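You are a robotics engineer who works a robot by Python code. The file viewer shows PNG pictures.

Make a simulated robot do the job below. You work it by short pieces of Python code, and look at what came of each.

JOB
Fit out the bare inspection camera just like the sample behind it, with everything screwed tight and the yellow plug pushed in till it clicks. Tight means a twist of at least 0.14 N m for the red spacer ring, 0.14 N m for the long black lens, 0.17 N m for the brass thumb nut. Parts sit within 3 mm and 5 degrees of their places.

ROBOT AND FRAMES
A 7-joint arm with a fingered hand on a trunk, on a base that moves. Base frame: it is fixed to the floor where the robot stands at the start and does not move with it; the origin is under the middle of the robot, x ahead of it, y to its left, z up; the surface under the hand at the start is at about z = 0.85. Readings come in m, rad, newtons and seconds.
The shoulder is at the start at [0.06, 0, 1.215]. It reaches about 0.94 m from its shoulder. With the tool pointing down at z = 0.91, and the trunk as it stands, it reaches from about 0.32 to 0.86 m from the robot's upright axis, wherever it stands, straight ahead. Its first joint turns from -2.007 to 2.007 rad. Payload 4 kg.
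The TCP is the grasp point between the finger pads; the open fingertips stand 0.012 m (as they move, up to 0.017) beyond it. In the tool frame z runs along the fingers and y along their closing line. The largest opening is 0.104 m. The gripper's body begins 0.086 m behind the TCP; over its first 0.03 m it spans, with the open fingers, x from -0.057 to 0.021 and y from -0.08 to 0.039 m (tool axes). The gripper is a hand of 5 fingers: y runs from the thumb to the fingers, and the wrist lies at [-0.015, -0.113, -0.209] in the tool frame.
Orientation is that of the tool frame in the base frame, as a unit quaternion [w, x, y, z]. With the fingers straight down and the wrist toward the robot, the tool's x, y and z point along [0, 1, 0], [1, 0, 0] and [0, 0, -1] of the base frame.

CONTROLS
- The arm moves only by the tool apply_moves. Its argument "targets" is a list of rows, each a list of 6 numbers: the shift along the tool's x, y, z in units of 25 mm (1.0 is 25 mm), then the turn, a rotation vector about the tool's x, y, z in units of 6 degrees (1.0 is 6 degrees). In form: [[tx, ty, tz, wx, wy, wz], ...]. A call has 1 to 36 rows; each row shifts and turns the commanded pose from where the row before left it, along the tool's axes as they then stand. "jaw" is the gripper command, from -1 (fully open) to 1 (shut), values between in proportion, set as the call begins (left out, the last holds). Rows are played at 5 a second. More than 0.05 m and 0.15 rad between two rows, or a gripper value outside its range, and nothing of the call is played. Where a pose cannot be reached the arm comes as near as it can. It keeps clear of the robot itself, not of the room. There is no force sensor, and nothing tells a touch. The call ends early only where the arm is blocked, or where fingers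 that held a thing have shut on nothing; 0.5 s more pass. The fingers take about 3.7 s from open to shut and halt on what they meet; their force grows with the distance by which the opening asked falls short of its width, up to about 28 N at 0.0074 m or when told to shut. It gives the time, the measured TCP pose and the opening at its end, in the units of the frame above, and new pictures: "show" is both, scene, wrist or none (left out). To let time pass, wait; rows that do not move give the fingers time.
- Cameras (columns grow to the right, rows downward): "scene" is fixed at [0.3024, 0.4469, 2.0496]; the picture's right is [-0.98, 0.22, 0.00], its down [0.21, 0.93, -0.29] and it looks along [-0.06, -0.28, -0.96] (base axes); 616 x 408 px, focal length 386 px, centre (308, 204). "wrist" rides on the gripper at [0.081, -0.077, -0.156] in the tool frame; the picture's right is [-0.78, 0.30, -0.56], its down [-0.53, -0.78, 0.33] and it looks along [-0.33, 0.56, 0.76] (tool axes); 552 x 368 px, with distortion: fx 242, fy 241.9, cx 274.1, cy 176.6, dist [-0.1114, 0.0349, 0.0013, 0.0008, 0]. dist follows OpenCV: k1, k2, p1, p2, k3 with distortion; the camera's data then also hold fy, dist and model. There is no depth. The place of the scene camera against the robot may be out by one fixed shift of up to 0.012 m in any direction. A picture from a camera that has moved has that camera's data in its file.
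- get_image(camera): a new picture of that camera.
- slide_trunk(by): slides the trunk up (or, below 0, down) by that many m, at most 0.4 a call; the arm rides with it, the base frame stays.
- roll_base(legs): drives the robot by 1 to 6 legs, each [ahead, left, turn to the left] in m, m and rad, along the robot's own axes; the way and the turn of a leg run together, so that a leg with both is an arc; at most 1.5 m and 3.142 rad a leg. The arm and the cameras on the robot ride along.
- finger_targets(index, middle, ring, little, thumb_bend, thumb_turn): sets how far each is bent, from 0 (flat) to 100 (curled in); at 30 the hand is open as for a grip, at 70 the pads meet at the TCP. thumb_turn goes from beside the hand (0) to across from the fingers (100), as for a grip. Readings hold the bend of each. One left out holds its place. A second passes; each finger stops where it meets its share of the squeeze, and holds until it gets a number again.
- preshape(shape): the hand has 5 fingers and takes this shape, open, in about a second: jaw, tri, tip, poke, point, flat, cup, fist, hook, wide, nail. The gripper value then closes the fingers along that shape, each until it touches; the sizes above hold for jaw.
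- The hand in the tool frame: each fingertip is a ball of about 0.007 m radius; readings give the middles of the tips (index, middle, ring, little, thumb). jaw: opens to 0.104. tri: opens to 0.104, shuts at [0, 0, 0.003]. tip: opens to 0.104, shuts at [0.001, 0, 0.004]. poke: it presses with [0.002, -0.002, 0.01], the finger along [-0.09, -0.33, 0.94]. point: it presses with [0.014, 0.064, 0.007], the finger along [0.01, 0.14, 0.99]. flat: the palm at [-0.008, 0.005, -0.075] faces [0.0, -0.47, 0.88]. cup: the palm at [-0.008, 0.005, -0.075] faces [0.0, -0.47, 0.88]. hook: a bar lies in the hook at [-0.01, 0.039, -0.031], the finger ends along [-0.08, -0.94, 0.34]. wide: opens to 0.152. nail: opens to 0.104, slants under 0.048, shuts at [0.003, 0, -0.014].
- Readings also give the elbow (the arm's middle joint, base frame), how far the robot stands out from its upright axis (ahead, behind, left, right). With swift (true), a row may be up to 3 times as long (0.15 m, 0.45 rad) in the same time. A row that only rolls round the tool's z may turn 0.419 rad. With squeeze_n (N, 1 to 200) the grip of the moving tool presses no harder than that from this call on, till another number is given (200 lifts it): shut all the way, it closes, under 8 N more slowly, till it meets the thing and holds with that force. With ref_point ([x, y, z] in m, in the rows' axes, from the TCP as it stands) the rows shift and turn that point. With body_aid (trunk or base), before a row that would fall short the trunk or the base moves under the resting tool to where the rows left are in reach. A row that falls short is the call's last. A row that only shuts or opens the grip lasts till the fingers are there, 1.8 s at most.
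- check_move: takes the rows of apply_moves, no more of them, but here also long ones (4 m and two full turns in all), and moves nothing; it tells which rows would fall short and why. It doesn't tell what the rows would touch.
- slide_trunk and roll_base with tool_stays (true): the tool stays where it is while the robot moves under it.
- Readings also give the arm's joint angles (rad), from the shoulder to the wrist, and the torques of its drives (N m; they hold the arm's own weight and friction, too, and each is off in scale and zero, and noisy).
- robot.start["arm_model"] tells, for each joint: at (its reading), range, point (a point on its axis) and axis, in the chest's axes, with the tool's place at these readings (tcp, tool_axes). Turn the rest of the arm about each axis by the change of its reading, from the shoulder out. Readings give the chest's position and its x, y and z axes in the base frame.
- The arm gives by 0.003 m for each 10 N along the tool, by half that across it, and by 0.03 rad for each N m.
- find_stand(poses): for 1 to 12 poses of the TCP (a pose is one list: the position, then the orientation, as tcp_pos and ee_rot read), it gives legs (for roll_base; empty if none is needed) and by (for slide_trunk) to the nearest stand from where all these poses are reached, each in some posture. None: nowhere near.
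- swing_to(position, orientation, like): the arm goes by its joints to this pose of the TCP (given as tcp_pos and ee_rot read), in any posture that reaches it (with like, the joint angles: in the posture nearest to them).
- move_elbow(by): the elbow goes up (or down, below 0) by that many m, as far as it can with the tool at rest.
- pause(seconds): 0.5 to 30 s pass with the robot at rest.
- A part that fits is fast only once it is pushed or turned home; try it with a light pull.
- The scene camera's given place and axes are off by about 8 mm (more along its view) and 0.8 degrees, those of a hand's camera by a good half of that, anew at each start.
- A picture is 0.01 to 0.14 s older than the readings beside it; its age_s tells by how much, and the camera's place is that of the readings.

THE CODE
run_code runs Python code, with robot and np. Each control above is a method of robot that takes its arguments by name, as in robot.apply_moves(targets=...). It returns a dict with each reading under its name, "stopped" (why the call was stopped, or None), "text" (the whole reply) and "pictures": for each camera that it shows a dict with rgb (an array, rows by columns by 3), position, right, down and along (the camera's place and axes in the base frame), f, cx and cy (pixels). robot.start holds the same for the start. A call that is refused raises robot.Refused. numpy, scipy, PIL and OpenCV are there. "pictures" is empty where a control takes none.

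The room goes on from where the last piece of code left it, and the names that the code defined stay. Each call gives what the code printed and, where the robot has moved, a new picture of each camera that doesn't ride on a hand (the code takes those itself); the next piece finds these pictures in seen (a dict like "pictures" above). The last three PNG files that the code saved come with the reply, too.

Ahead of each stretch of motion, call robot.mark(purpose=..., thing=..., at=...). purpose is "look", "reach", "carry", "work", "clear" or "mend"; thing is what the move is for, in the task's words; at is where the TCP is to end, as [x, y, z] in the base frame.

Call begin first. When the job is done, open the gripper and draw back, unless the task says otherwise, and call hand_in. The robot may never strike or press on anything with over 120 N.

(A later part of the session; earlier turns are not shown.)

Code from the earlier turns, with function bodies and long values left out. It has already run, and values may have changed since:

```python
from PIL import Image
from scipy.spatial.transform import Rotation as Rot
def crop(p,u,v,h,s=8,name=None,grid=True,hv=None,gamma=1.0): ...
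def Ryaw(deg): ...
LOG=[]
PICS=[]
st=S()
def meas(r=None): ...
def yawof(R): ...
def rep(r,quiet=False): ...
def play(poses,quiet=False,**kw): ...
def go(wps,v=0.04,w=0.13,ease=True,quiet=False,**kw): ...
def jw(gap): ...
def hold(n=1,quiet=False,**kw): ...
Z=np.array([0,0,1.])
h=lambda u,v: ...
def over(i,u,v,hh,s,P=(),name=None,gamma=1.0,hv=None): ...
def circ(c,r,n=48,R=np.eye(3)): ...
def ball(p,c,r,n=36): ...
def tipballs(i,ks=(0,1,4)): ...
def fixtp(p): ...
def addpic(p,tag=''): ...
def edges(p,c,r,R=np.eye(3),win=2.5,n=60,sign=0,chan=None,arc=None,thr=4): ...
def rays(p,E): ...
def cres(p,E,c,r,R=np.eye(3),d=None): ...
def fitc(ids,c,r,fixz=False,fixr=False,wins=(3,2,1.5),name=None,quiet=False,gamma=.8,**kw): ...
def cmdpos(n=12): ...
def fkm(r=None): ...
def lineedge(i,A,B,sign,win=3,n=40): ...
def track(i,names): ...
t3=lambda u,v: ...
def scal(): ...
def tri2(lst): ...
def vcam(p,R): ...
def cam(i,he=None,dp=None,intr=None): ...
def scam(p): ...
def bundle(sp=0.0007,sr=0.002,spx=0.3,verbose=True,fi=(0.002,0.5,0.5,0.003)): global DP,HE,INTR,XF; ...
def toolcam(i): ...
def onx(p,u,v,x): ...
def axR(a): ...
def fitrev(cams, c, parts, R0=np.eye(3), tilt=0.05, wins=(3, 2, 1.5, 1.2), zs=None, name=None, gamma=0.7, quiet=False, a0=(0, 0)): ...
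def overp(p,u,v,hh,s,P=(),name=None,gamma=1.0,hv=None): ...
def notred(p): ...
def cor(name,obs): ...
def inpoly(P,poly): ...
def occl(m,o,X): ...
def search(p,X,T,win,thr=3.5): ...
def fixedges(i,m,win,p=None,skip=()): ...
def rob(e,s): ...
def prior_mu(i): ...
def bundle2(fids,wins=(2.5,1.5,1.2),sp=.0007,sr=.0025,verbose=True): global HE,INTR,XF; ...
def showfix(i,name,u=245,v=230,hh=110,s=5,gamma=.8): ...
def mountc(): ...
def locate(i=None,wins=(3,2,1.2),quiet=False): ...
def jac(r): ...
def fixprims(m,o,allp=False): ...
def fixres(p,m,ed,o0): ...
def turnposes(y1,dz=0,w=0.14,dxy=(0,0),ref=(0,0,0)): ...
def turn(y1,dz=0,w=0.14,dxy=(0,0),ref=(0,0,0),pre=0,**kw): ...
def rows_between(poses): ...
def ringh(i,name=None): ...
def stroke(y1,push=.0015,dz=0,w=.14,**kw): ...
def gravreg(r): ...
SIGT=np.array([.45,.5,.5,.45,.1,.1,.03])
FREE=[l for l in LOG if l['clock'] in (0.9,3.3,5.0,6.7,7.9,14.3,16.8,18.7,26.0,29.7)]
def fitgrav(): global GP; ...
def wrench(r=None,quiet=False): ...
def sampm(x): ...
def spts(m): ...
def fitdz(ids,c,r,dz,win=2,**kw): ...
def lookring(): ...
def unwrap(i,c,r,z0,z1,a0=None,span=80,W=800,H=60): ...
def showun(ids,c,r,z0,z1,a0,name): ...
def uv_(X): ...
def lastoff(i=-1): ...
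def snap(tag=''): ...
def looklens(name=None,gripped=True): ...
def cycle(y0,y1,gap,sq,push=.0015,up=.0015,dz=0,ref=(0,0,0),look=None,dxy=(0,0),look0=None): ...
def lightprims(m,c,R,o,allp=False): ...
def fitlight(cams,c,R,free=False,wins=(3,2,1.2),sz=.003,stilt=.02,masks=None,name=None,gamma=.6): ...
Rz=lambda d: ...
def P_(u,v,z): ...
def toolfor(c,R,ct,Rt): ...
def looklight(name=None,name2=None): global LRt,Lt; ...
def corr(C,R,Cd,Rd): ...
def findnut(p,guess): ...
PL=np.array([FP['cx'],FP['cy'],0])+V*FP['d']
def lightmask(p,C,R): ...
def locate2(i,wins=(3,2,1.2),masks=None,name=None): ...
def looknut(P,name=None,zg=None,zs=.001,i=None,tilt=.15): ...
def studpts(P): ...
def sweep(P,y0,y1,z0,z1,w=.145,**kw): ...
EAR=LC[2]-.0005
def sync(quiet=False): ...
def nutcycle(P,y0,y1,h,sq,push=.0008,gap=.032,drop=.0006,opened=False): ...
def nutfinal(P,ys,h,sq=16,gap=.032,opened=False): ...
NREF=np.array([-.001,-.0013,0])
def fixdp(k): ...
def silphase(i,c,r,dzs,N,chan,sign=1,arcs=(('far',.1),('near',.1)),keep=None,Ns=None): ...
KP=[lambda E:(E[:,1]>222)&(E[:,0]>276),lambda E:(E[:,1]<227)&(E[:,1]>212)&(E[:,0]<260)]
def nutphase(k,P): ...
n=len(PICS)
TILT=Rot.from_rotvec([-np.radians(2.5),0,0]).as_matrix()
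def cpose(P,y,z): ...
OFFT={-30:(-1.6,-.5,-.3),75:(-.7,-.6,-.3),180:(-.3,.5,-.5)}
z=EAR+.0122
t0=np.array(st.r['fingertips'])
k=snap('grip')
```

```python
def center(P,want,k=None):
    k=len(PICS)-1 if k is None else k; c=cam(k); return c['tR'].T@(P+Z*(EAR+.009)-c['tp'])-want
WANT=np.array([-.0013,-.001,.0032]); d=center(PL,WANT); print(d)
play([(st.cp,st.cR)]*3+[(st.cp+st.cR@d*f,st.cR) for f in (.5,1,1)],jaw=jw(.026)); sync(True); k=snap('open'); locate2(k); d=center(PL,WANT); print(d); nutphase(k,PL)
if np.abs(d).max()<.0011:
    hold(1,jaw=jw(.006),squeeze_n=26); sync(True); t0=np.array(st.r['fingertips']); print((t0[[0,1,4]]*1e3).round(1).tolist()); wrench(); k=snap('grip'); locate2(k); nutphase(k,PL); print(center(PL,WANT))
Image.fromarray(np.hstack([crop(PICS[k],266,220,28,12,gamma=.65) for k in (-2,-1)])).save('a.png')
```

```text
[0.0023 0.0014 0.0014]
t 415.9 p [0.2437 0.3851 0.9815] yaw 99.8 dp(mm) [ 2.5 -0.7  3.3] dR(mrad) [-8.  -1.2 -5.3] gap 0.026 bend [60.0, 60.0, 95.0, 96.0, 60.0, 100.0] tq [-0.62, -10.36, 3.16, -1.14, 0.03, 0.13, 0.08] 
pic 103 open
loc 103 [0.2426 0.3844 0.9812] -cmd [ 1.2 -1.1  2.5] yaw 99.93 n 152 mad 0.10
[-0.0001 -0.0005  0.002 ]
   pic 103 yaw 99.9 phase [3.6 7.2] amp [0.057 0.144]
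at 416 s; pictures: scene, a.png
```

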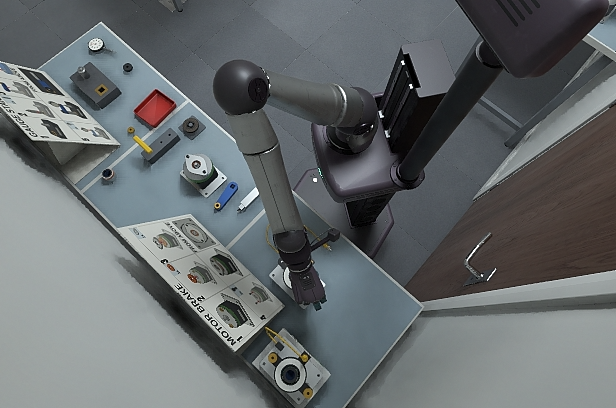

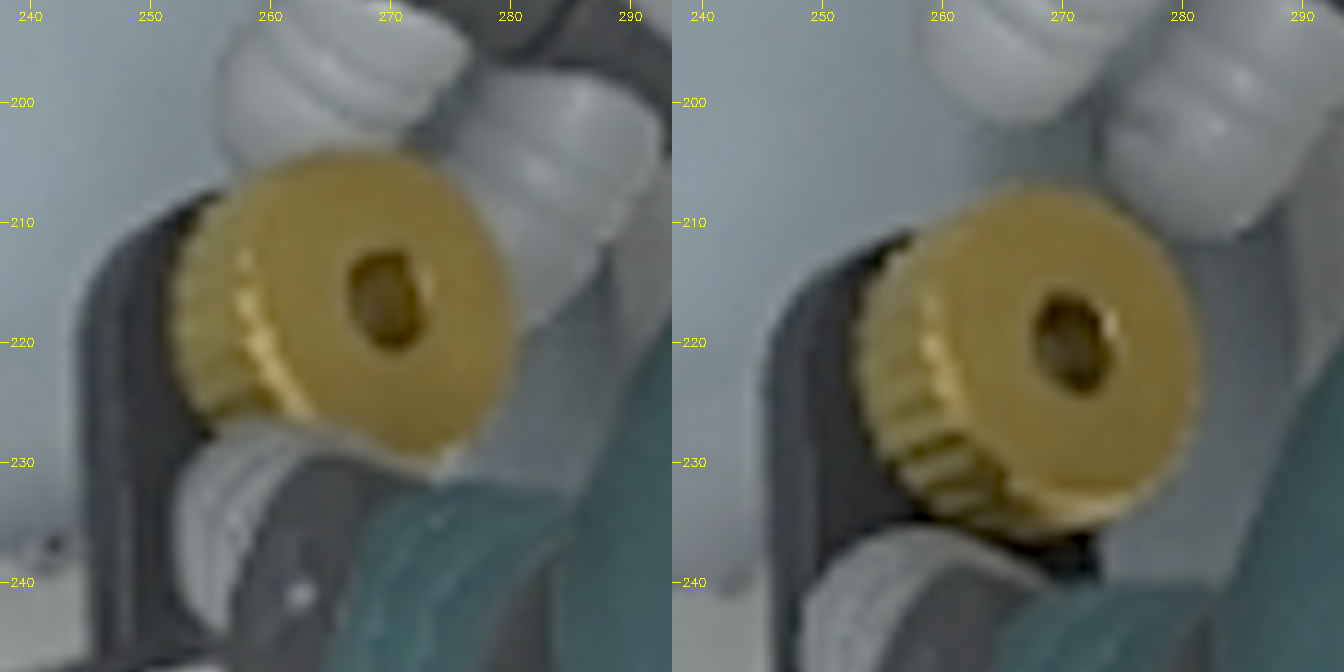

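```python
wrench(); print(st.r['fingertips'])
z=EAR+.0118; sweep(PL,100,72,z+.002,z); sync(True); wrench(); k=snap('open'); locate2(k); d=center(PL,WANT); print(d); nutphase(k,PL)
if np.abs(d).max()<.0012:
    hold(1,jaw=jw(.006),squeeze_n=26); sync(True); t0=np.array(st.r['fingertips']); print((t0[[0,1,4]]*1e3).round(1).tolist()); wrench(); k=snap('grip'); locate2(k); nutphase(k,PL); print(center(PL,WANT))
Image.fromarray(np.hstack([crop(PICS[k],266,220,28,12,gamma=.65) for k in (-2,-1)])).save('a.png')
```

```text
t 415.9 F [-2.1 -0.3 -7.8] M [ 0.01  0.   -0.08] sd [0.71 1.26 1.95 0.14 0.15 0.12]
[[0.0083, 0.0201, 0.0033], [-0.0088, 0.02, 0.0043], [-0.0256, -0.0062, -0.054], [-0.0364, -0.0082, -0.0616], [-0.001, -0.0228, 0.0038]]
t 417.8 p [0.2471 0.3851 0.9796] yaw 71.9 dp(mm) [ 2.8 -0.4  0.5] dR(mrad) [ 1.   0.7 -1.3] gap 0.0254 bend [60.0, 60.0, 95.0, 96.0, 60.0, 100.0] tq [-0.4, -12.67, 1.19, -3.62, -0.01, -0.95, 0.06] 
  t 417.8 F [-0.4 -0.  -0. ] M [ 0.03 -0.06 -0.08] sd [0.77 1.17 1.72 0.14 0.14 0.11]
pic 104 open
loc 104 [0.2455 0.3844 0.9794] -cmd [ 1.2 -1.   0.4] yaw 71.93 n 177 mad 0.12
[ 0.0022 -0.0005  0.0003]
   pic 104 yaw 71.9 phase [8.1 6.6] amp [0.13  0.108]
at 418 s; pictures: scene, a.png
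```

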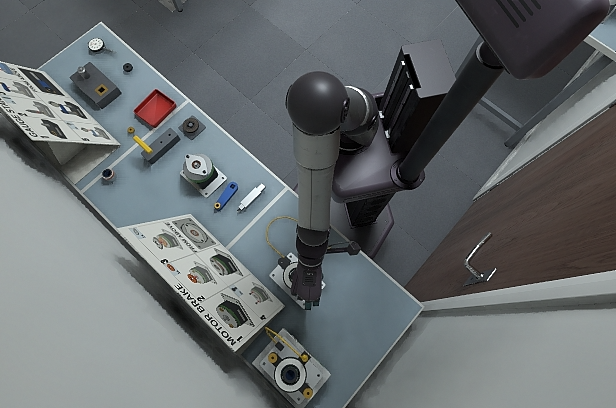

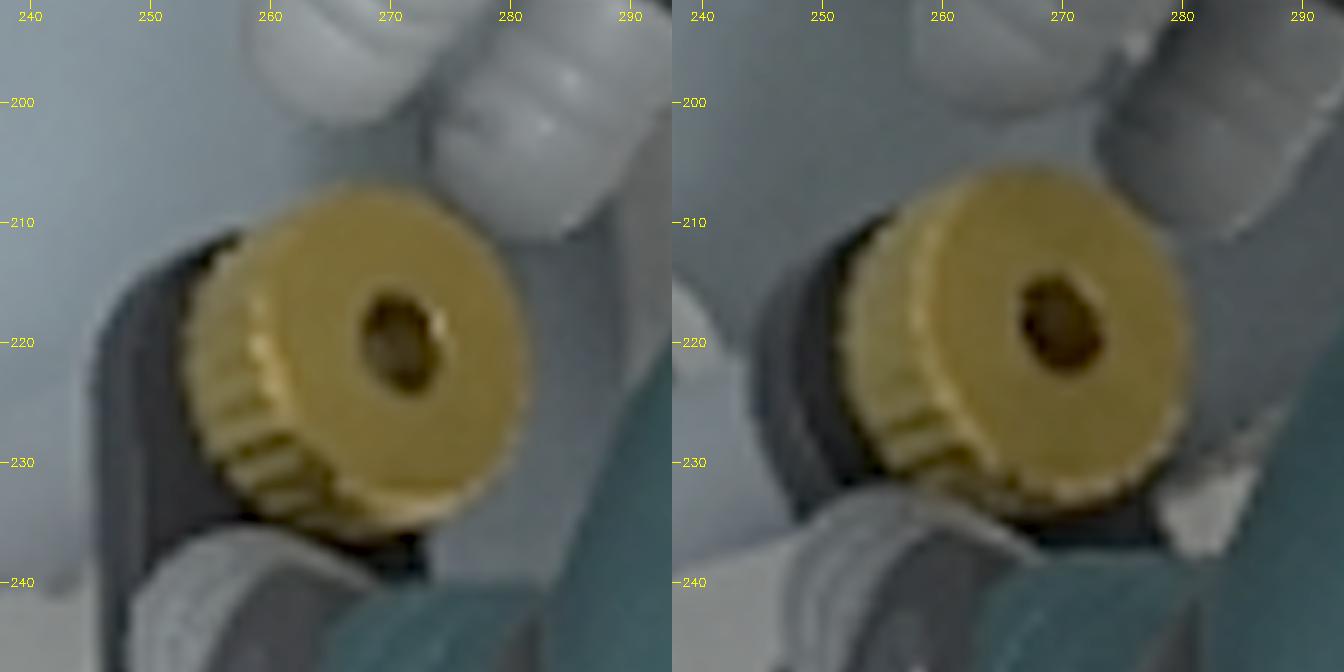

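```python
import inspect
k=snap('now'); print(k); sync(); print(center(PL,WANT)*1e3, st.cp, st.r['tcp_pos'], st.y)
Image.fromarray(PICS[k]['rgb']).resize((1104,736),Image.LANCZOS).save('a.png')
s=robot.get_image(camera='scene'); Image.fromarray(s['pictures']['scene']['rgb']).resize((1232,816),Image.LANCZOS).save('b.png')
print(st.r['text'])
```

```text
pic 105 now
105
sync dp [0. 0. 0.] dR [0. 0. 0.] res 0.42
[ 2.637  -2.2222  1.0292] [0.2443 0.3854 0.9791] [0.2471, 0.3851, 0.9796] 72
clock: 417.8
tcp_pos: [0.2471, 0.3851, 0.9796]
ee_rot: [0.003, 0.157, 0.987, 0.022]
finger_gap: 0.0254
shape: tri
bend: [60.0, 60.0, 95.0, 96.0, 60.0, 100.0]
fingertips: [[0.0083, 0.0201, 0.0033], [-0.0088, 0.02, 0.0043], [-0.0256, -0.0062, -0.054], [-0.0364, -0.0082, -0.0616], [0.0009, -0.0215, 0.0039]]
joint angles: [-0.773, 0.571, 0.274, 2.227, -0.138, -0.309, -0.154]
joint torques: [-0.4, -12.67, 1.19, -3.62, -0.01, -0.95, 0.06]
elbow: [0.1939, 0.1319, 1.5102]
joints allow a turn about the tool's z of: [0.698, -3.84]
trunk travel left (down, up): [-0.795, 0.195]
robot x, y, heading: [-0.001, -0.0035, 0.0]
stands out: [0.311, 0.276, 0.439, 0.276]
chest position: [0.0005, 0.0011, 1.2145]
chest axes: [[1.0, 0.0001, -0.0008], [-0.0001, 1.0, -0.0017], [0.0008, 0.0017, 1.0]]
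at 418 s; pictures: scene, a.png, b.png
```

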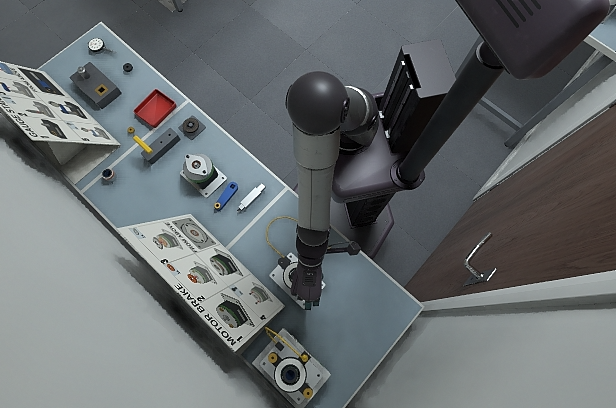

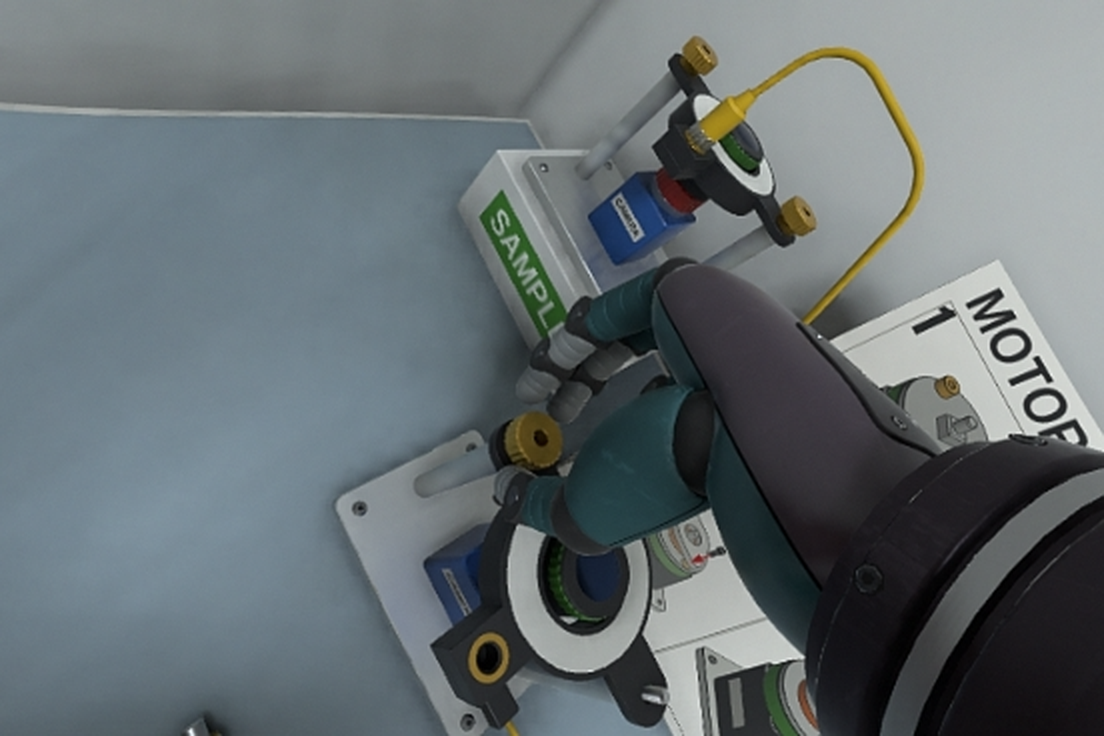

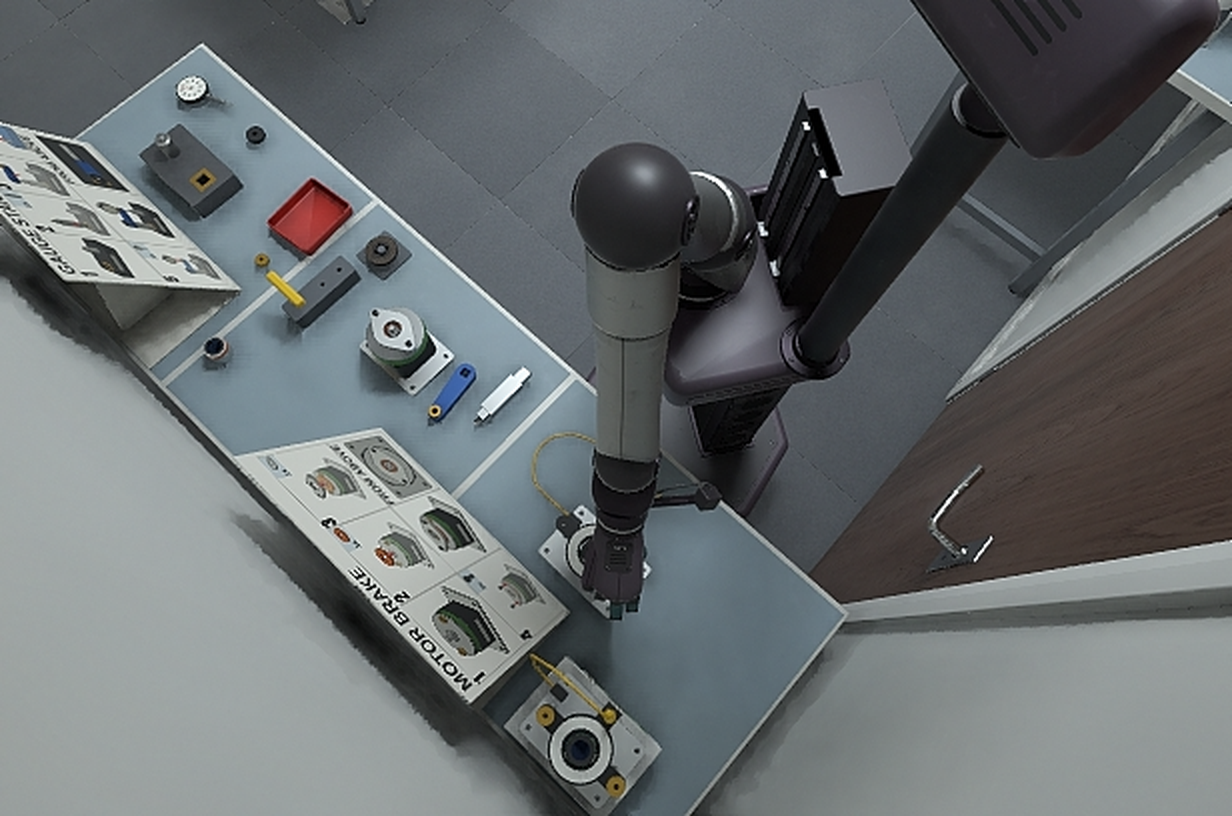

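```python
looknut(PL,zg=-.001,zs=.003,tilt=.01,i=105); print(center(PL,WANT,105)*1e3, center(PL,WANT,104)*1e3); nutphase(105,PL); nutphase(104,PL)
c=cam(105); print(c['tp'],st.cp,(c['tp']-st.cp)*1e3, yawof(c['tR']))
crop(PICS[105],266,220,40,12,'a.png',gamma=.7)
for L in LOG[-14:]: print(L['clock'],np.round(L['tcp_pos'],4),round(yawof(meas(L)[1]),1),round(yawof(L['cR']),1),L['finger_gap'],L['bend'],L['joint torques'],(np.array(L['fingertips'])[[0,1,4]]*1e3).round(1).tolist(), wrench(L,True).round(2))
```

```text
loc 105 [0.2455 0.3844 0.9794] -cmd [ 1.2 -1.   0.3] yaw 71.93 n 179 mad 0.12
  stud top (tool) [ 0.9 -1.4  1.4] nut top [ 1.1 -1.7 -2.4] world off [-0.3 -0.3 14.8] axis(w) [-0.012 -0.041  0.999] | on axis [ 0.07 -0.12 14.23]
[ 2.2256 -0.5247  0.2379] [ 2.2254 -0.5325  0.25  ]
   pic 105 yaw 71.9 phase [7.8 7. ] amp [0.129 0.11 ]
   pic 104 yaw 71.9 phase [8.1 6.6] amp [0.13  0.108]
[0.2455 0.3844 0.9794] [0.2443 0.3854 0.9791] [ 1.1998 -0.9992  0.3407] 71.93425990013506
395.5 [0.2476 0.384  0.9798] -21.9 -22.0 0.0364 [58.0, 55.0, 96.0, 97.0, 57.0, 100.0] [-0.03, -15.0, -0.96, -4.33, -0.49, -0.46, 0.01] [[8.4, 22.2, 4.2], [-8.0, 27.7, 2.8], [0.1, -24.1, 3.2]] [ 0.24  0.26 -1.2   0.   -0.02  0.02]
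398.5 [0.2459 0.3854 0.9797] 59.9 60.0 0.0338 [58.0, 58.0, 95.0, 96.0, 57.0, 100.0] [0.48, -12.82, 0.94, -4.25, -0.2, -0.81, 0.04] [[8.4, 22.2, 4.2], [-7.6, 22.9, 3.7], [0.1, -24.1, 3.2]] [-0.07  0.04  0.18  0.01  0.05  0.02]
400.6 [0.2458 0.3855 0.9795] 59.9 60.0 0.0144 [67.0, 67.0, 100.0, 100.0, 62.0, 100.0] [0.43, -13.08, 0.42, -4.17, -0.09, -0.94, 0.0] [[8.3, 12.8, 4.2], [-8.4, 10.9, 3.4], [0.5, -16.7, 1.7]] [ 0.5  -0.56  0.82  0.   -0.01 -0.01]
402.2 [0.2457 0.3859 0.9796] 37.7 37.5 0.0128 [68.0, 67.0, 100.0, 100.0, 62.0, 100.0] [-0.45, -13.87, -1.5, -6.09, -0.02, -1.31, 0.11] [[9.2, 10.0, 3.1], [-9.0, 10.8, 4.0], [-1.4, -15.9, 1.7]] [ 0.9   2.82  1.31 -0.05 -0.03 -0.05]
403.6 [0.2462 0.3855 0.9793] 15.3 15.0 0.0126 [69.0, 69.0, 100.0, 100.0, 62.0, 100.0] [1.12, -15.23, -2.03, -6.05, -0.39, -0.83, 0.16] [[9.2, 10.0, 3.1], [-10.5, 9.5, 2.6], [-2.7, -16.3, 2.4]] [ 1.83  1.83  3.32 -0.03  0.05 -0.07]
404.5 [0.2458 0.3848 0.981 ] 9.3 9.0 0.0126 [69.0, 69.0, 100.0, 100.0, 62.0, 100.0] [1.13, -13.2, -1.67, -5.18, -0.39, -0.66, 0.14] [[9.2, 10.0, 3.1], [-10.5, 9.5, 2.6], [-2.3, -15.7, 1.6]] [ 2.75  1.98 -2.11 -0.06 -0.01 -0.11]
405.2 [0.2457 0.3847 0.9809] 3.4 3.0 0.0123 [68.0, 69.0, 100.0, 100.0, 62.0, 100.0] [0.91, -14.21, -1.71, -6.0, -0.58, -0.27, 0.19] [[9.2, 10.0, 3.1], [-10.5, 9.5, 2.6], [-2.3, -15.7, 1.6]] [ 2.85  3.4  -1.66 -0.03  0.04 -0.07]
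405.8 [0.2459 0.3852 0.9808] -4.8 -5.0 0.0123 [69.0, 69.0, 100.0, 100.0, 62.0, 100.0] [1.1, -14.32, -1.74, -5.49, -0.56, -0.48, 0.27] [[9.2, 10.0, 3.1], [-10.5, 9.5, 2.6], [-0.6, -16.1, 2.3]] [ 2.79  2.29 -1.55 -0.03 -0.01 -0.21]
406.6 [0.2511 0.3867 0.9793] -12.8 -13.0 0.008 [70.0, 70.0, 100.0, 100.0, 68.0, 96.0] [-1.7, -14.46, 1.9, -2.8, 0.61, -0.24, -0.17] [[9.1, 6.9, 2.6], [-10.7, 7.9, 2.6], [12.3, 0.8, -3.5]] [-7.07 -2.17 -0.45 -0.01  0.09 -0.06]
408.0 [0.2482 0.3853 0.9879] -12.8 -13.0 0.0316 [57.0, 58.0, 95.0, 96.0, 58.0, 100.0] [0.29, -15.18, -0.83, -4.43, -0.51, -0.59, 0.0] [[9.1, 23.1, 4.1], [-9.1, 22.8, 4.4], [0.0, -24.7, 2.5]] [-0.1  -0.24  0.74  0.02  0.01  0.03]
412.0 [0.2448 0.3847 0.9808] 99.9 100.0 0.0337 [57.0, 58.0, 95.0, 96.0, 55.0, 100.0] [0.25, -12.38, 4.43, -2.92, 0.02, -0.54, -0.03] [[9.1, 23.1, 4.1], [-9.1, 22.8, 4.4], [-3.1, -24.7, 1.8]] [-0.14 -1.05 -0.87  0.    0.01  0.05]
413.4 [0.2447 0.3846 0.9809] 99.9 100.1 0.014 [65.0, 66.0, 100.0, 100.0, 64.0, 100.0] [-0.62, -12.57, 4.39, -2.54, -0.01, -0.75, 0.04] [[9.0, 13.2, 3.5], [-8.9, 12.1, 3.8], [-2.1, -15.0, 3.2]] [-1.21 -0.06 -1.12  0.03 -0.02 -0.01]
415.9 [0.2437 0.3851 0.9815] 99.8 100.1 0.026 [60.0, 60.0, 95.0, 96.0, 60.0, 100.0] [-0.62, -10.36, 3.16, -1.14, 0.03, 0.13, 0.08] [[8.3, 20.1, 3.3], [-8.8, 20.0, 4.3], [-1.0, -22.8, 3.8]] [-2.11 -0.35 -7.85  0.01  0.   -0.08]
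417.8 [0.2471 0.3851 0.9796] 71.9 72.0 0.0254 [60.0, 60.0, 95.0, 96.0, 60.0, 100.0] [-0.4, -12.67, 1.19, -3.62, -0.01, -0.95, 0.06] [[8.3, 20.1, 3.3], [-8.8, 20.0, 4.3], [0.9, -21.5, 3.9]] [-0.43 -0.03 -0.02  0.03 -0.06 -0.08]
at 418 s; pictures: a.png
```

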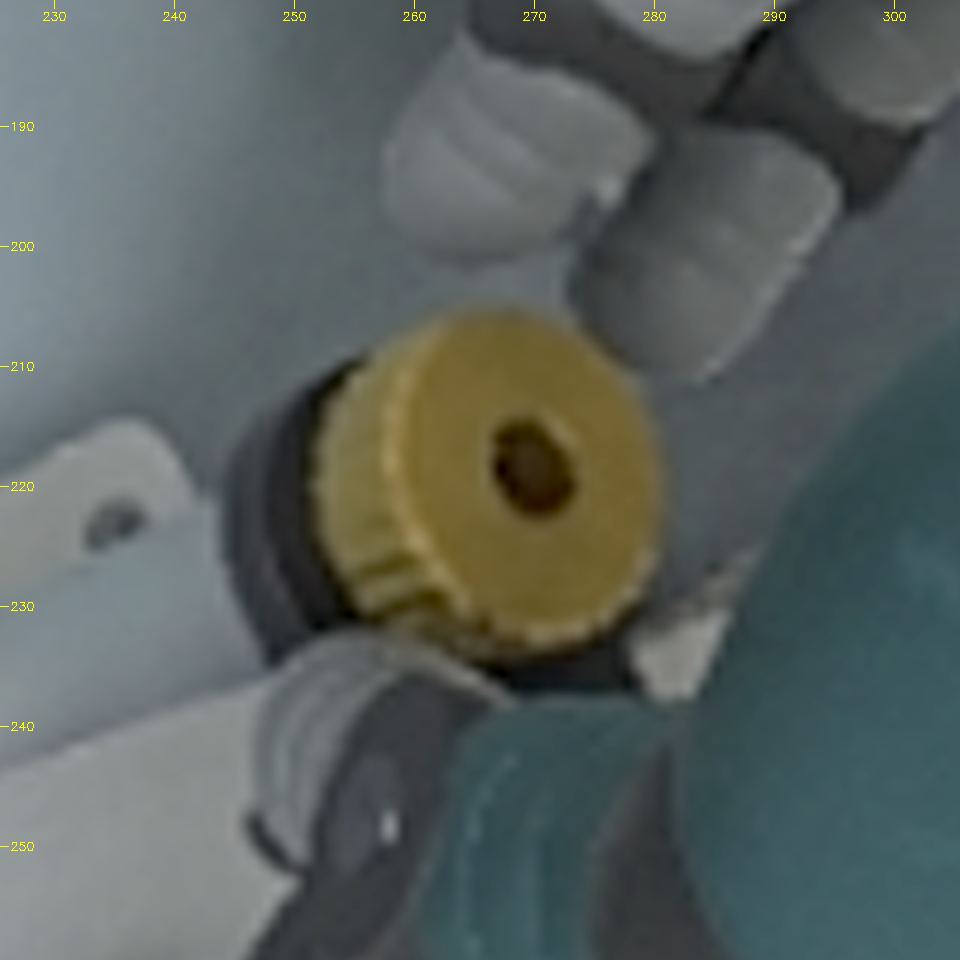

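```python
def tips(r=None): return (np.array((r or st.r)['fingertips'])[[0,1,4]]*1e3).round(1)
robot.mark(purpose='work',thing='brass thumb nut',at=[0.2442,0.3834,0.9795])
d=center(PL,WANT,105); play([(st.cp+st.cR@d,st.cR)],jaw=jw(.006),squeeze_n=26); hold(1,jaw=jw(.006),squeeze_n=26); sync()
print(tips()); wrench(); looknut(PL,zg=-.001,zs=.003,tilt=.01); k=len(PICS)-1; nutphase(k,PL); print('center',center(PL,WANT)*1e3)
crop(PICS[k],266,220,40,12,'a.png',gamma=.7)
```

```text
t 419.6 p [0.2433 0.3852 0.98  ] yaw 71.6 dp(mm) [ 1.3 -0.4  1.2] dR(mrad) [-1.2 -1.1 -6.9] gap 0.011 bend [69.0, 65.0, 100.0, 100.0, 64.0, 100.0] tq [-1.48, -14.17, 2.76, -4.0, -0.18, -1.1, 0.05] 
t 420.4 p [0.243  0.3853 0.9788] yaw 71.7 dp(mm) [ 1.  -0.3  0. ] dR(mrad) [ 0.8 -1.5 -4.9] gap 0.0118 bend [69.0, 65.0, 100.0, 100.0, 64.0, 100.0] tq [-0.88, -14.53, 1.85, -5.35, -0.08, -1.72, 0.03] 
sync dp [ 0.1  0.7 -0.3] dR [-0.4 -0.1  0.7] res 0.35
[[  7.4   9.3   2.6]
 [ -9.4  13.4   3.7]
 [  0.  -16.8   3.4]]
  t 420.4 F [-0.2  1.8  3.7] M [ 0.01 -0.08  0.02] sd [0.77 1.17 1.73 0.14 0.14 0.11]
pic 106 nut
loc 106 [0.242  0.3843 0.979 ] -cmd [-0.1 -2.   0.5] yaw 71.74 n 159 mad 0.09
  stud top (tool) [-2.3 -0.2  1.1] nut top [-2.5  0.1 -2. ] world off [ 0.2  0.1 14. ] axis(w) [-0.01  -0.04   0.999] | on axis [-0.    0.   14.35]
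   pic 106 yaw 71.7 phase [1.1 7.5] amp [0.096 0.211]
center [-1.0422  0.6925 -0.1498]
at 420 s; pictures: scene, a.png
```

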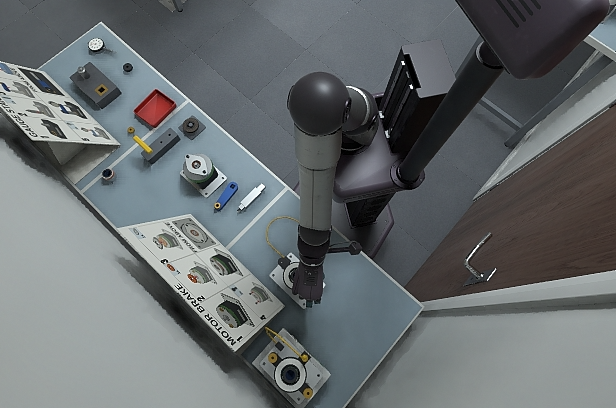

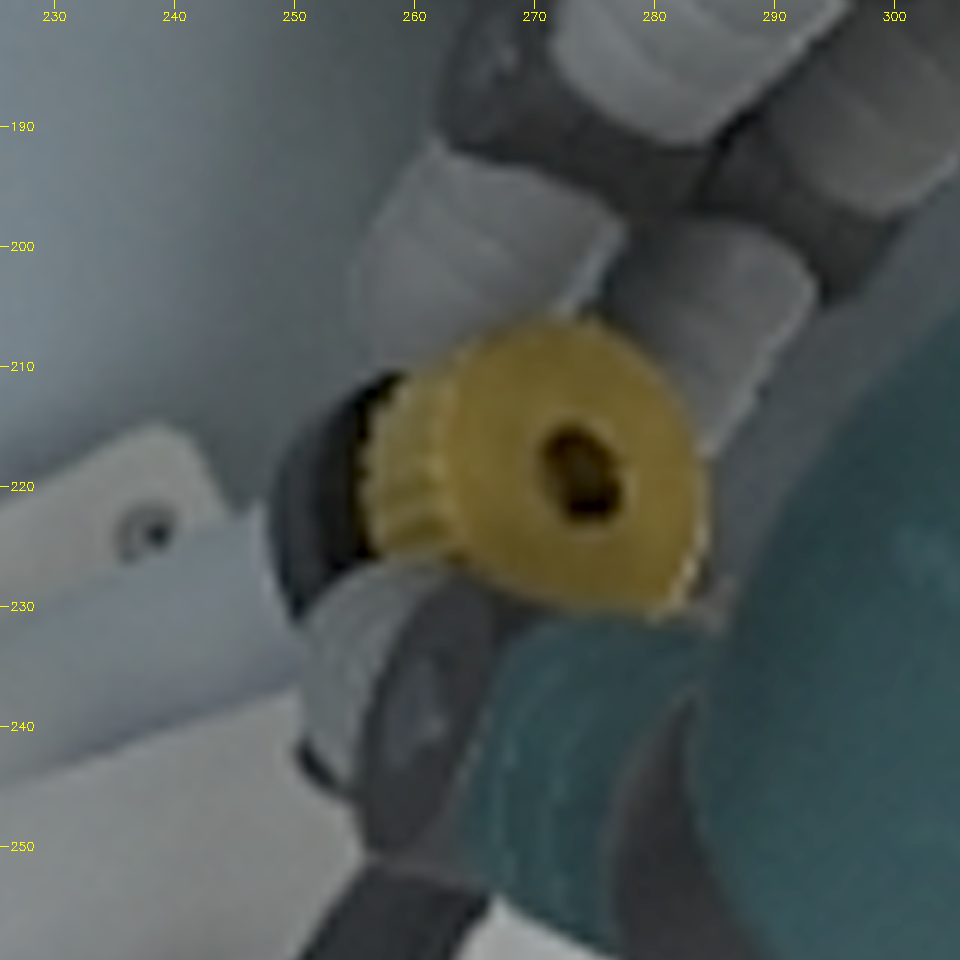

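```python
def twist(y1,P,ref,**kw):
    turn(y1,ref=ref,w=.148,**kw); sync(True); print(tips().tolist()); w_=wrench(); looknut(P,zg=-.001,zs=.003,tilt=.01); k=len(PICS)-1; nutphase(k,P); return k
st.y=72
k=twist(61,PL,(-.0018,-.0005,.003))
Image.fromarray(np.hstack([crop(PICS[j],268,220,28,12,gamma=.65) for j in (106,k)])).save('a.png')
```

```text
t 421.4 p [0.2421 0.3854 0.9782] yaw 61.1 dp(mm) [-0.2 -1.2 -0.2] dR(mrad) [-2.5  5.5  2.7] gap 0.0113 bend [70.0, 65.0, 100.0, 100.0, 64.0, 100.0] tq [-0.63, -14.65, 0.92, -5.1, -0.05, -1.68, 0.11] 
[[8.6, 8.7, 1.6], [-6.2, 13.3, 3.5], [-2.9, -15.4, 2.9]]
  t 421.4 F [-0.4  1.2  4.2] M [ 0.04 -0.09 -0.07] sd [0.79 1.15 1.69 0.14 0.14 0.1 ]
pic 107 nut
loc 107 [0.242  0.3853 0.9789] -cmd [-0.4 -1.1  0.6] yaw 61.13 n 145 mad 0.09
  stud top (tool) [-2.8 -0.6  0.9] nut top [-3.5  0.4 -1. ] world off [ 1.   0.5 12.9] axis(w) [-0.012 -0.035  0.999] | on axis [-0.05  0.17 14.36]
   pic 107 yaw 61.1 phase [4.5 7.3] amp [0.1   0.125]
at 421 s; pictures: scene, a.png
```

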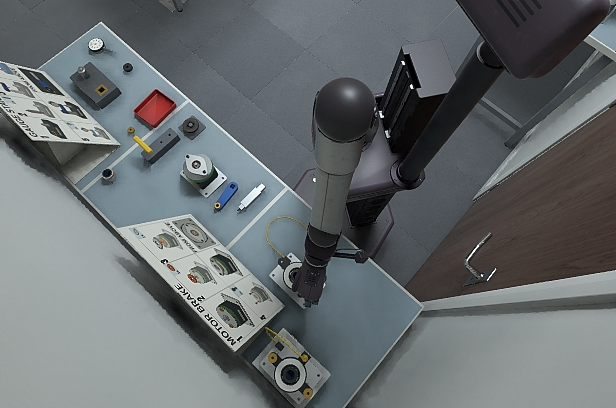

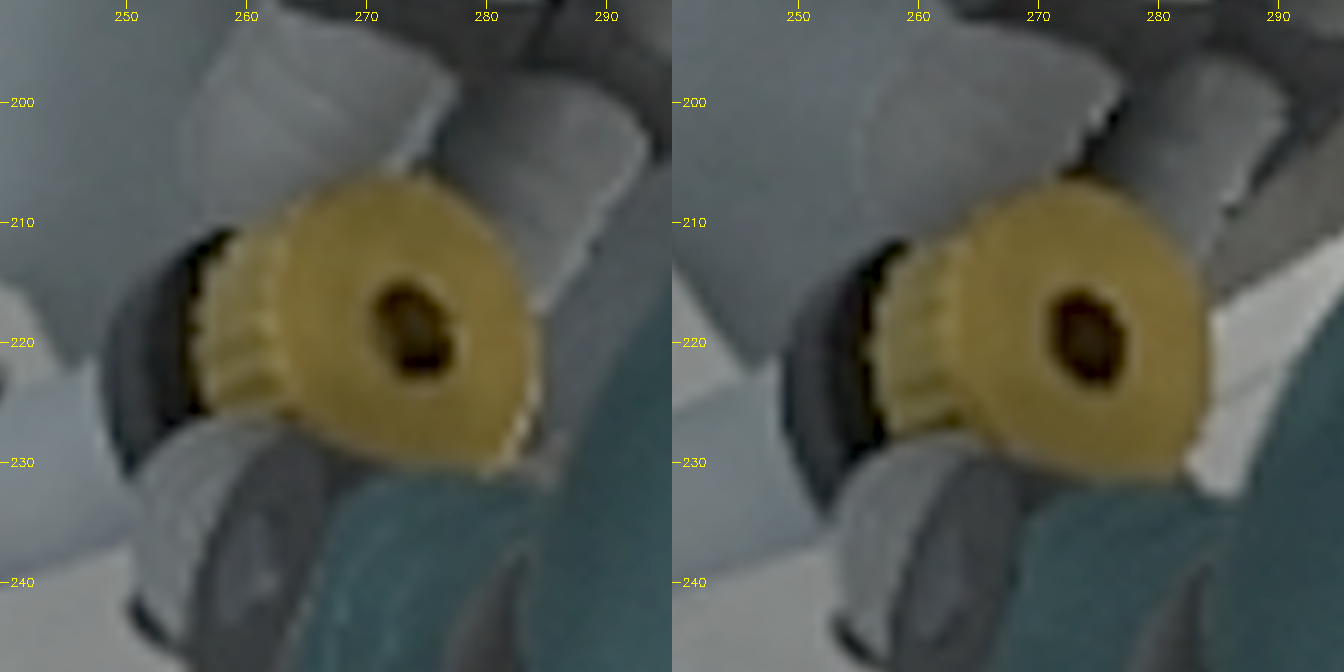

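```python
k=twist(51,PL,(-.0022,-.0005,.003),dz=.0003)
Image.fromarray(np.hstack([crop(PICS[j],268,220,28,12,gamma=.65) for j in (k-1,k)])).save('a.png')
```

```text
t 422.4 p [0.2409 0.3854 0.9787] yaw 51.3 dp(mm) [-1.7 -1.2  0.1] dR(mrad) [ 2.4 -2.9  5.5] gap 0.0115 bend [70.0, 66.0, 100.0, 100.0, 64.0, 100.0] tq [-0.02, -15.35, -1.04, -6.72, 0.1, -2.1, 0.18] 
[[8.7, 9.0, 2.0], [-16.1, 12.0, 3.7], [-3.8, -13.9, 1.3]]
  t 422.4 F [1.9 2.5 4.7] M [-0.05 -0.05 -0.17] sd [0.82 1.14 1.7  0.14 0.14 0.1 ]
pic 108 nut
loc 108 [0.2407 0.3846 0.9788] -cmd [-2.  -2.   0.3] yaw 51.34 n 140 mad 0.10
  stud top (tool) [-3.4  1.2  0.9] nut top [-3.5  1.7 -1.8] world off [ 0.3  0.2 13.8] axis(w) [-0.025 -0.033  0.999] | on axis [-0.02  0.16 14.24]
   pic 108 yaw 51.3 phase [2.7 6.1] amp [0.08  0.119]
at 422 s; pictures: scene, a.png
```

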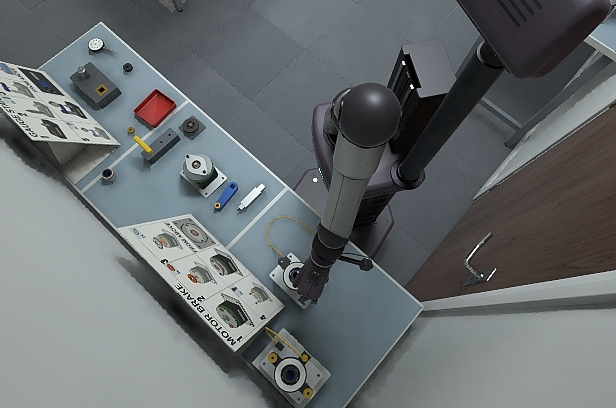

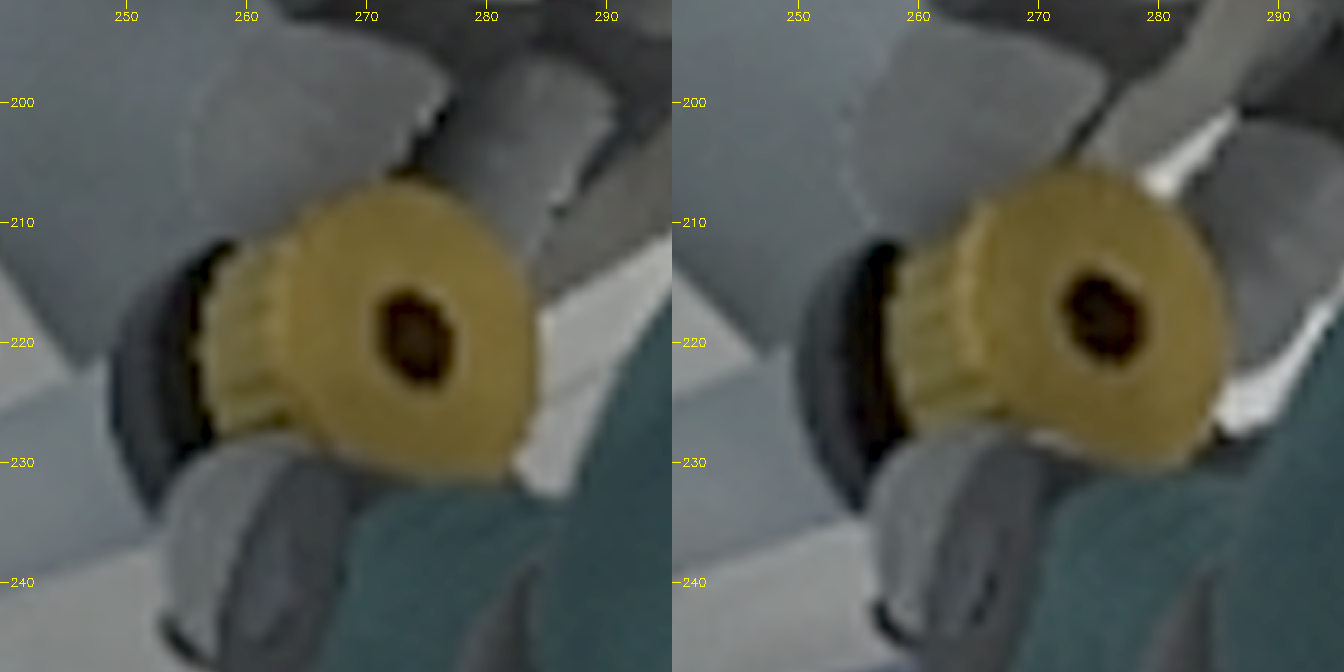

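```python
k=twist(43,PL,(-.003,.001,.003))
Image.fromarray(np.hstack([crop(PICS[j],268,220,28,12,gamma=.65) for j in (k-1,k)])).save('a.png')
```

```text
t 423.3 p [0.2462 0.3841 0.9795] yaw 43.2 dp(mm) [ 3.3 -2.9  1. ] dR(mrad) [-3.1 -3.5  3.9] gap 0.011 bend [67.0, 66.0, 100.0, 100.0, 63.0, 100.0] tq [-3.2, -14.11, 2.51, -6.87, -0.39, -0.9, 0.38] 
[[8.9, 11.2, 2.8], [-9.0, 13.1, 3.7], [-1.4, -14.5, 3.3]]
  t 423.3 F [-4.3  7.5 -0.2] M [ 0.01 -0.07 -0.09] sd [0.86 1.13 1.71 0.14 0.14 0.11]
pic 109 nut
loc 109 [0.2447 0.3831 0.9787] -cmd [ 1.8 -4.  -0. ] yaw 43.16 n 132 mad 0.09
  stud top (tool) [ 0.6 -0.2  0.8] nut top [ 0.6 -0.1 -2.7] world off [-0.   0.  14.5] axis(w) [-0.032 -0.027  0.999] | on axis [-0.    0.02 14.44]
   pic 109 yaw 43.2 phase [8.2 7.9] amp [0.112 0.06 ]
at 423 s; pictures: scene, a.png
```

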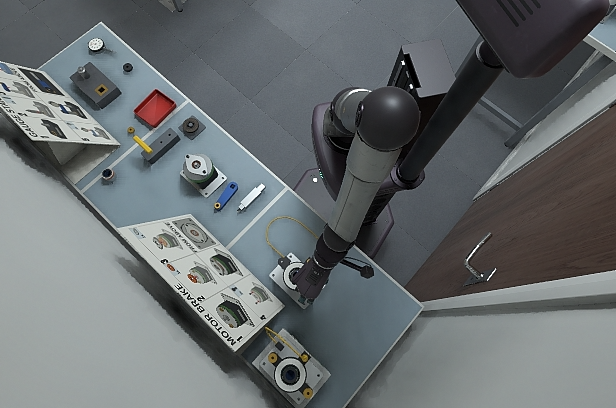

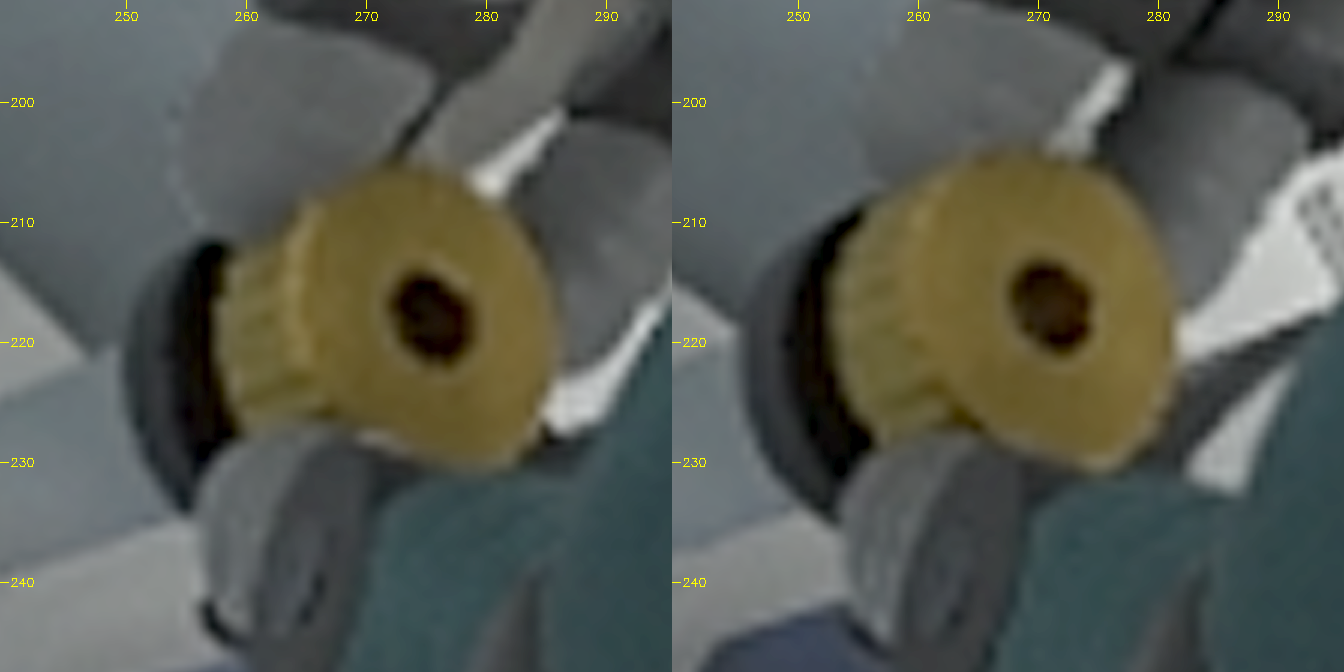

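```python
for _ in range(2):
    rep(robot.pause(seconds=0.5)); print(tips().tolist()); wrench()
looknut(PL,zg=-.001,zs=.003,tilt=.01); k=len(PICS)-1; nutphase(k,PL)
Image.fromarray(np.hstack([crop(PICS[j],268,220,28,12,gamma=.65) for j in (k-1,k)])).save('a.png')
```

```text
t 423.8 p [0.2423 0.3857 0.9781] yaw 43.3 dp(mm) [-0.6 -1.4 -0.6] dR(mrad) [-3.8 -3.6  5.7] gap 0.0123 bend [68.0, 66.0, 100.0, 100.0, 64.0, 100.0] tq [-1.83, -15.02, 1.77, -6.37, -0.4, -0.98, 0.41] 
[[8.3, 11.4, 3.1], [-11.5, 12.7, 3.5], [-1.4, -14.5, 3.3]]
  t 423.8 F [-3.9  5.1  2.8] M [ 0.05  0.04 -0.1 ] sd [0.86 1.14 1.7  0.14 0.14 0.11]
t 424.3 p [0.2436 0.3834 0.9788] yaw 43.3 dp(mm) [ 0.7 -3.7  0.1] dR(mrad) [-6.6 -0.1  5.7] gap 0.0122 bend [67.0, 70.0, 100.0, 100.0, 64.0, 100.0] tq [-1.61, -15.43, 1.48, -7.37, -0.44, -1.46, 0.39] 
[[8.6, 11.8, 2.9], [-14.7, 7.9, 1.4], [-0.7, -15.1, 2.1]]
  t 424.3 F [-2.3  6.6  2.9] M [ 0.05  0.02 -0.06] sd [0.86 1.13 1.71 0.14 0.14 0.1 ]
pic 110 nut
loc 110 [0.2432 0.3833 0.9785] -cmd [ 0.2 -3.8 -0.3] yaw 43.35 n 128 mad 0.08
  stud top (tool) [-0.6  0.8  0.6] nut top [-0.2  0.7 -3.3] world off [-0.5  0.1 14.9] axis(w) [-0.029 -0.025  0.999] | on axis [-0.    0.15 14.31]
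   pic 110 yaw 43.4 phase [5.3 7.2] amp [0.06  0.094]
at 424 s; pictures: scene, a.png
```

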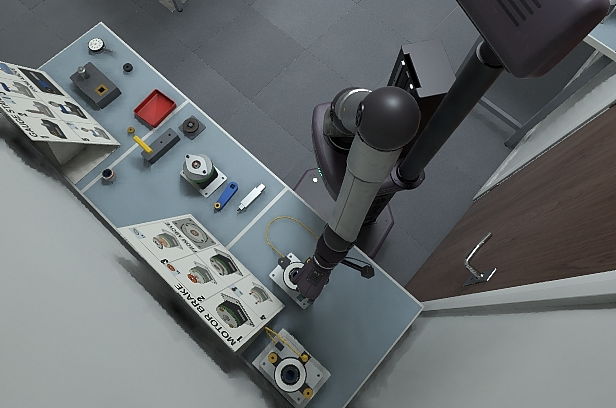

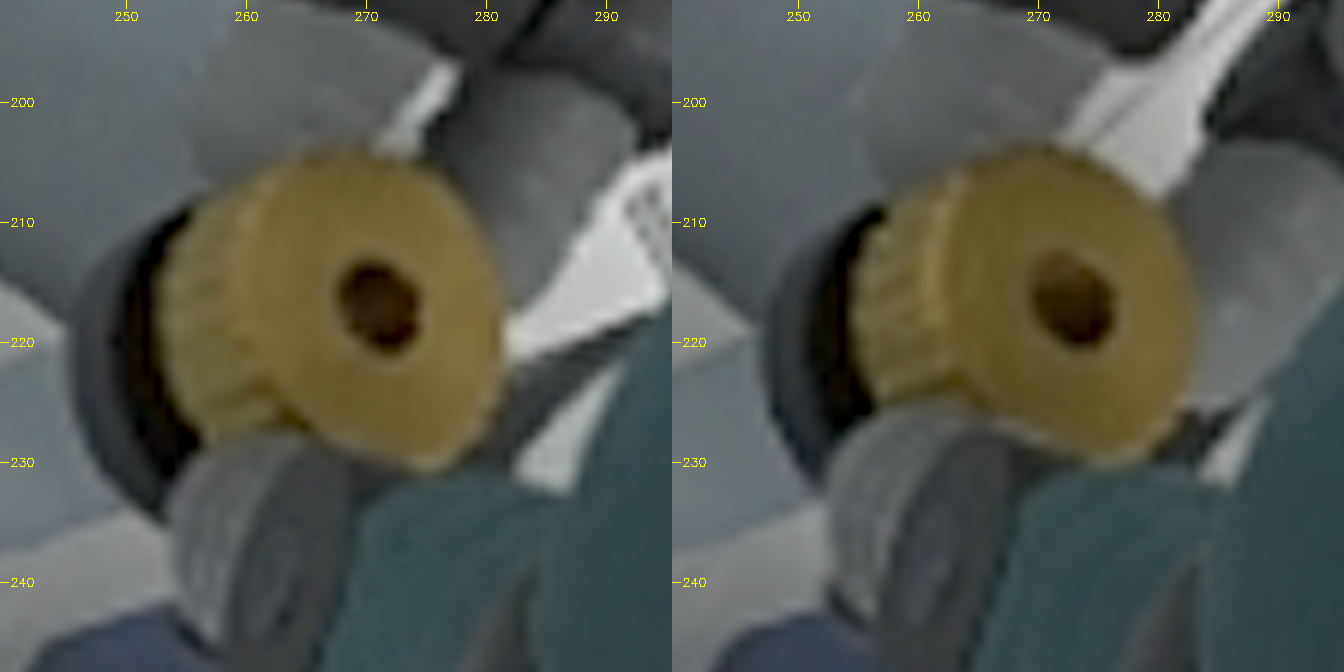

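```python
print(SIGT)
k=twist(35,PL,(-.001,.0,.003),jaw=1,squeeze_n=18)
def avgw(n=6):
    T=[];P=[];F=[]
    for _ in range(n):
        r=robot.get_image(camera='wrist')
        if 'joint torques' not in r: print(r.keys()); return
        T.append(r['joint torques']); P.append(r['tcp_pos']); F.append(tips(r))
    r=dict(r); r['joint torques']=np.mean(T,0); print(' tq',np.mean(T,0).round(3),'sd',np.std(T,0).round(3),'pos sd',(np.std(P,0)*1e3).round(2),'tip sd',np.std(F,0).max().round(2)); wrench(r); return r
ra=avgw()
Image.fromarray(np.hstack([crop(PICS[j],268,220,28,12,gamma=.65) for j in (k-1,k)])).save('a.png')
```

```text
[0.45 0.5  0.5  0.45 0.1  0.1  0.03]
t 425.2 p [0.2455 0.3847 0.9805] yaw 34.7 dp(mm) [ 2.5 -2.5  1.8] dR(mrad) [-2.2  1.4 -5. ] gap 0.0112 bend [66.0, 68.0, 100.0, 100.0, 63.0, 100.0] tq [-3.57, -15.21, 1.78, -8.51, -0.39, -0.47, 0.45] 
[[8.7, 11.8, 3.7], [-9.5, 9.4, 2.5], [-1.8, -16.0, 3.0]]
  t 425.2 F [-4.6  9.4  0.8] M [-0.02 -0.01 -0.08] sd [0.92 1.13 1.73 0.14 0.13 0.11]
pic 111 nut
loc 111 [0.2451 0.3828 0.9789] -cmd [ 2.  -4.6  0.4] yaw 34.76 n 119 mad 0.10
  stud top (tool) [ 1.1 -0.4  1. ] nut top [ 1.9 -0.9 -3.5] world off [-1.1  0.3 15.5] axis(w) [-0.033 -0.023  0.999] | on axis [ 0.02  0.15 14.09]
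   pic 111 yaw 34.8 phase [7.5 6.1] amp [0.151 0.117]
dict_keys(['stopped', 'text', 'taken', 'pictures'])
at 425 s; pictures: scene, a.png
```

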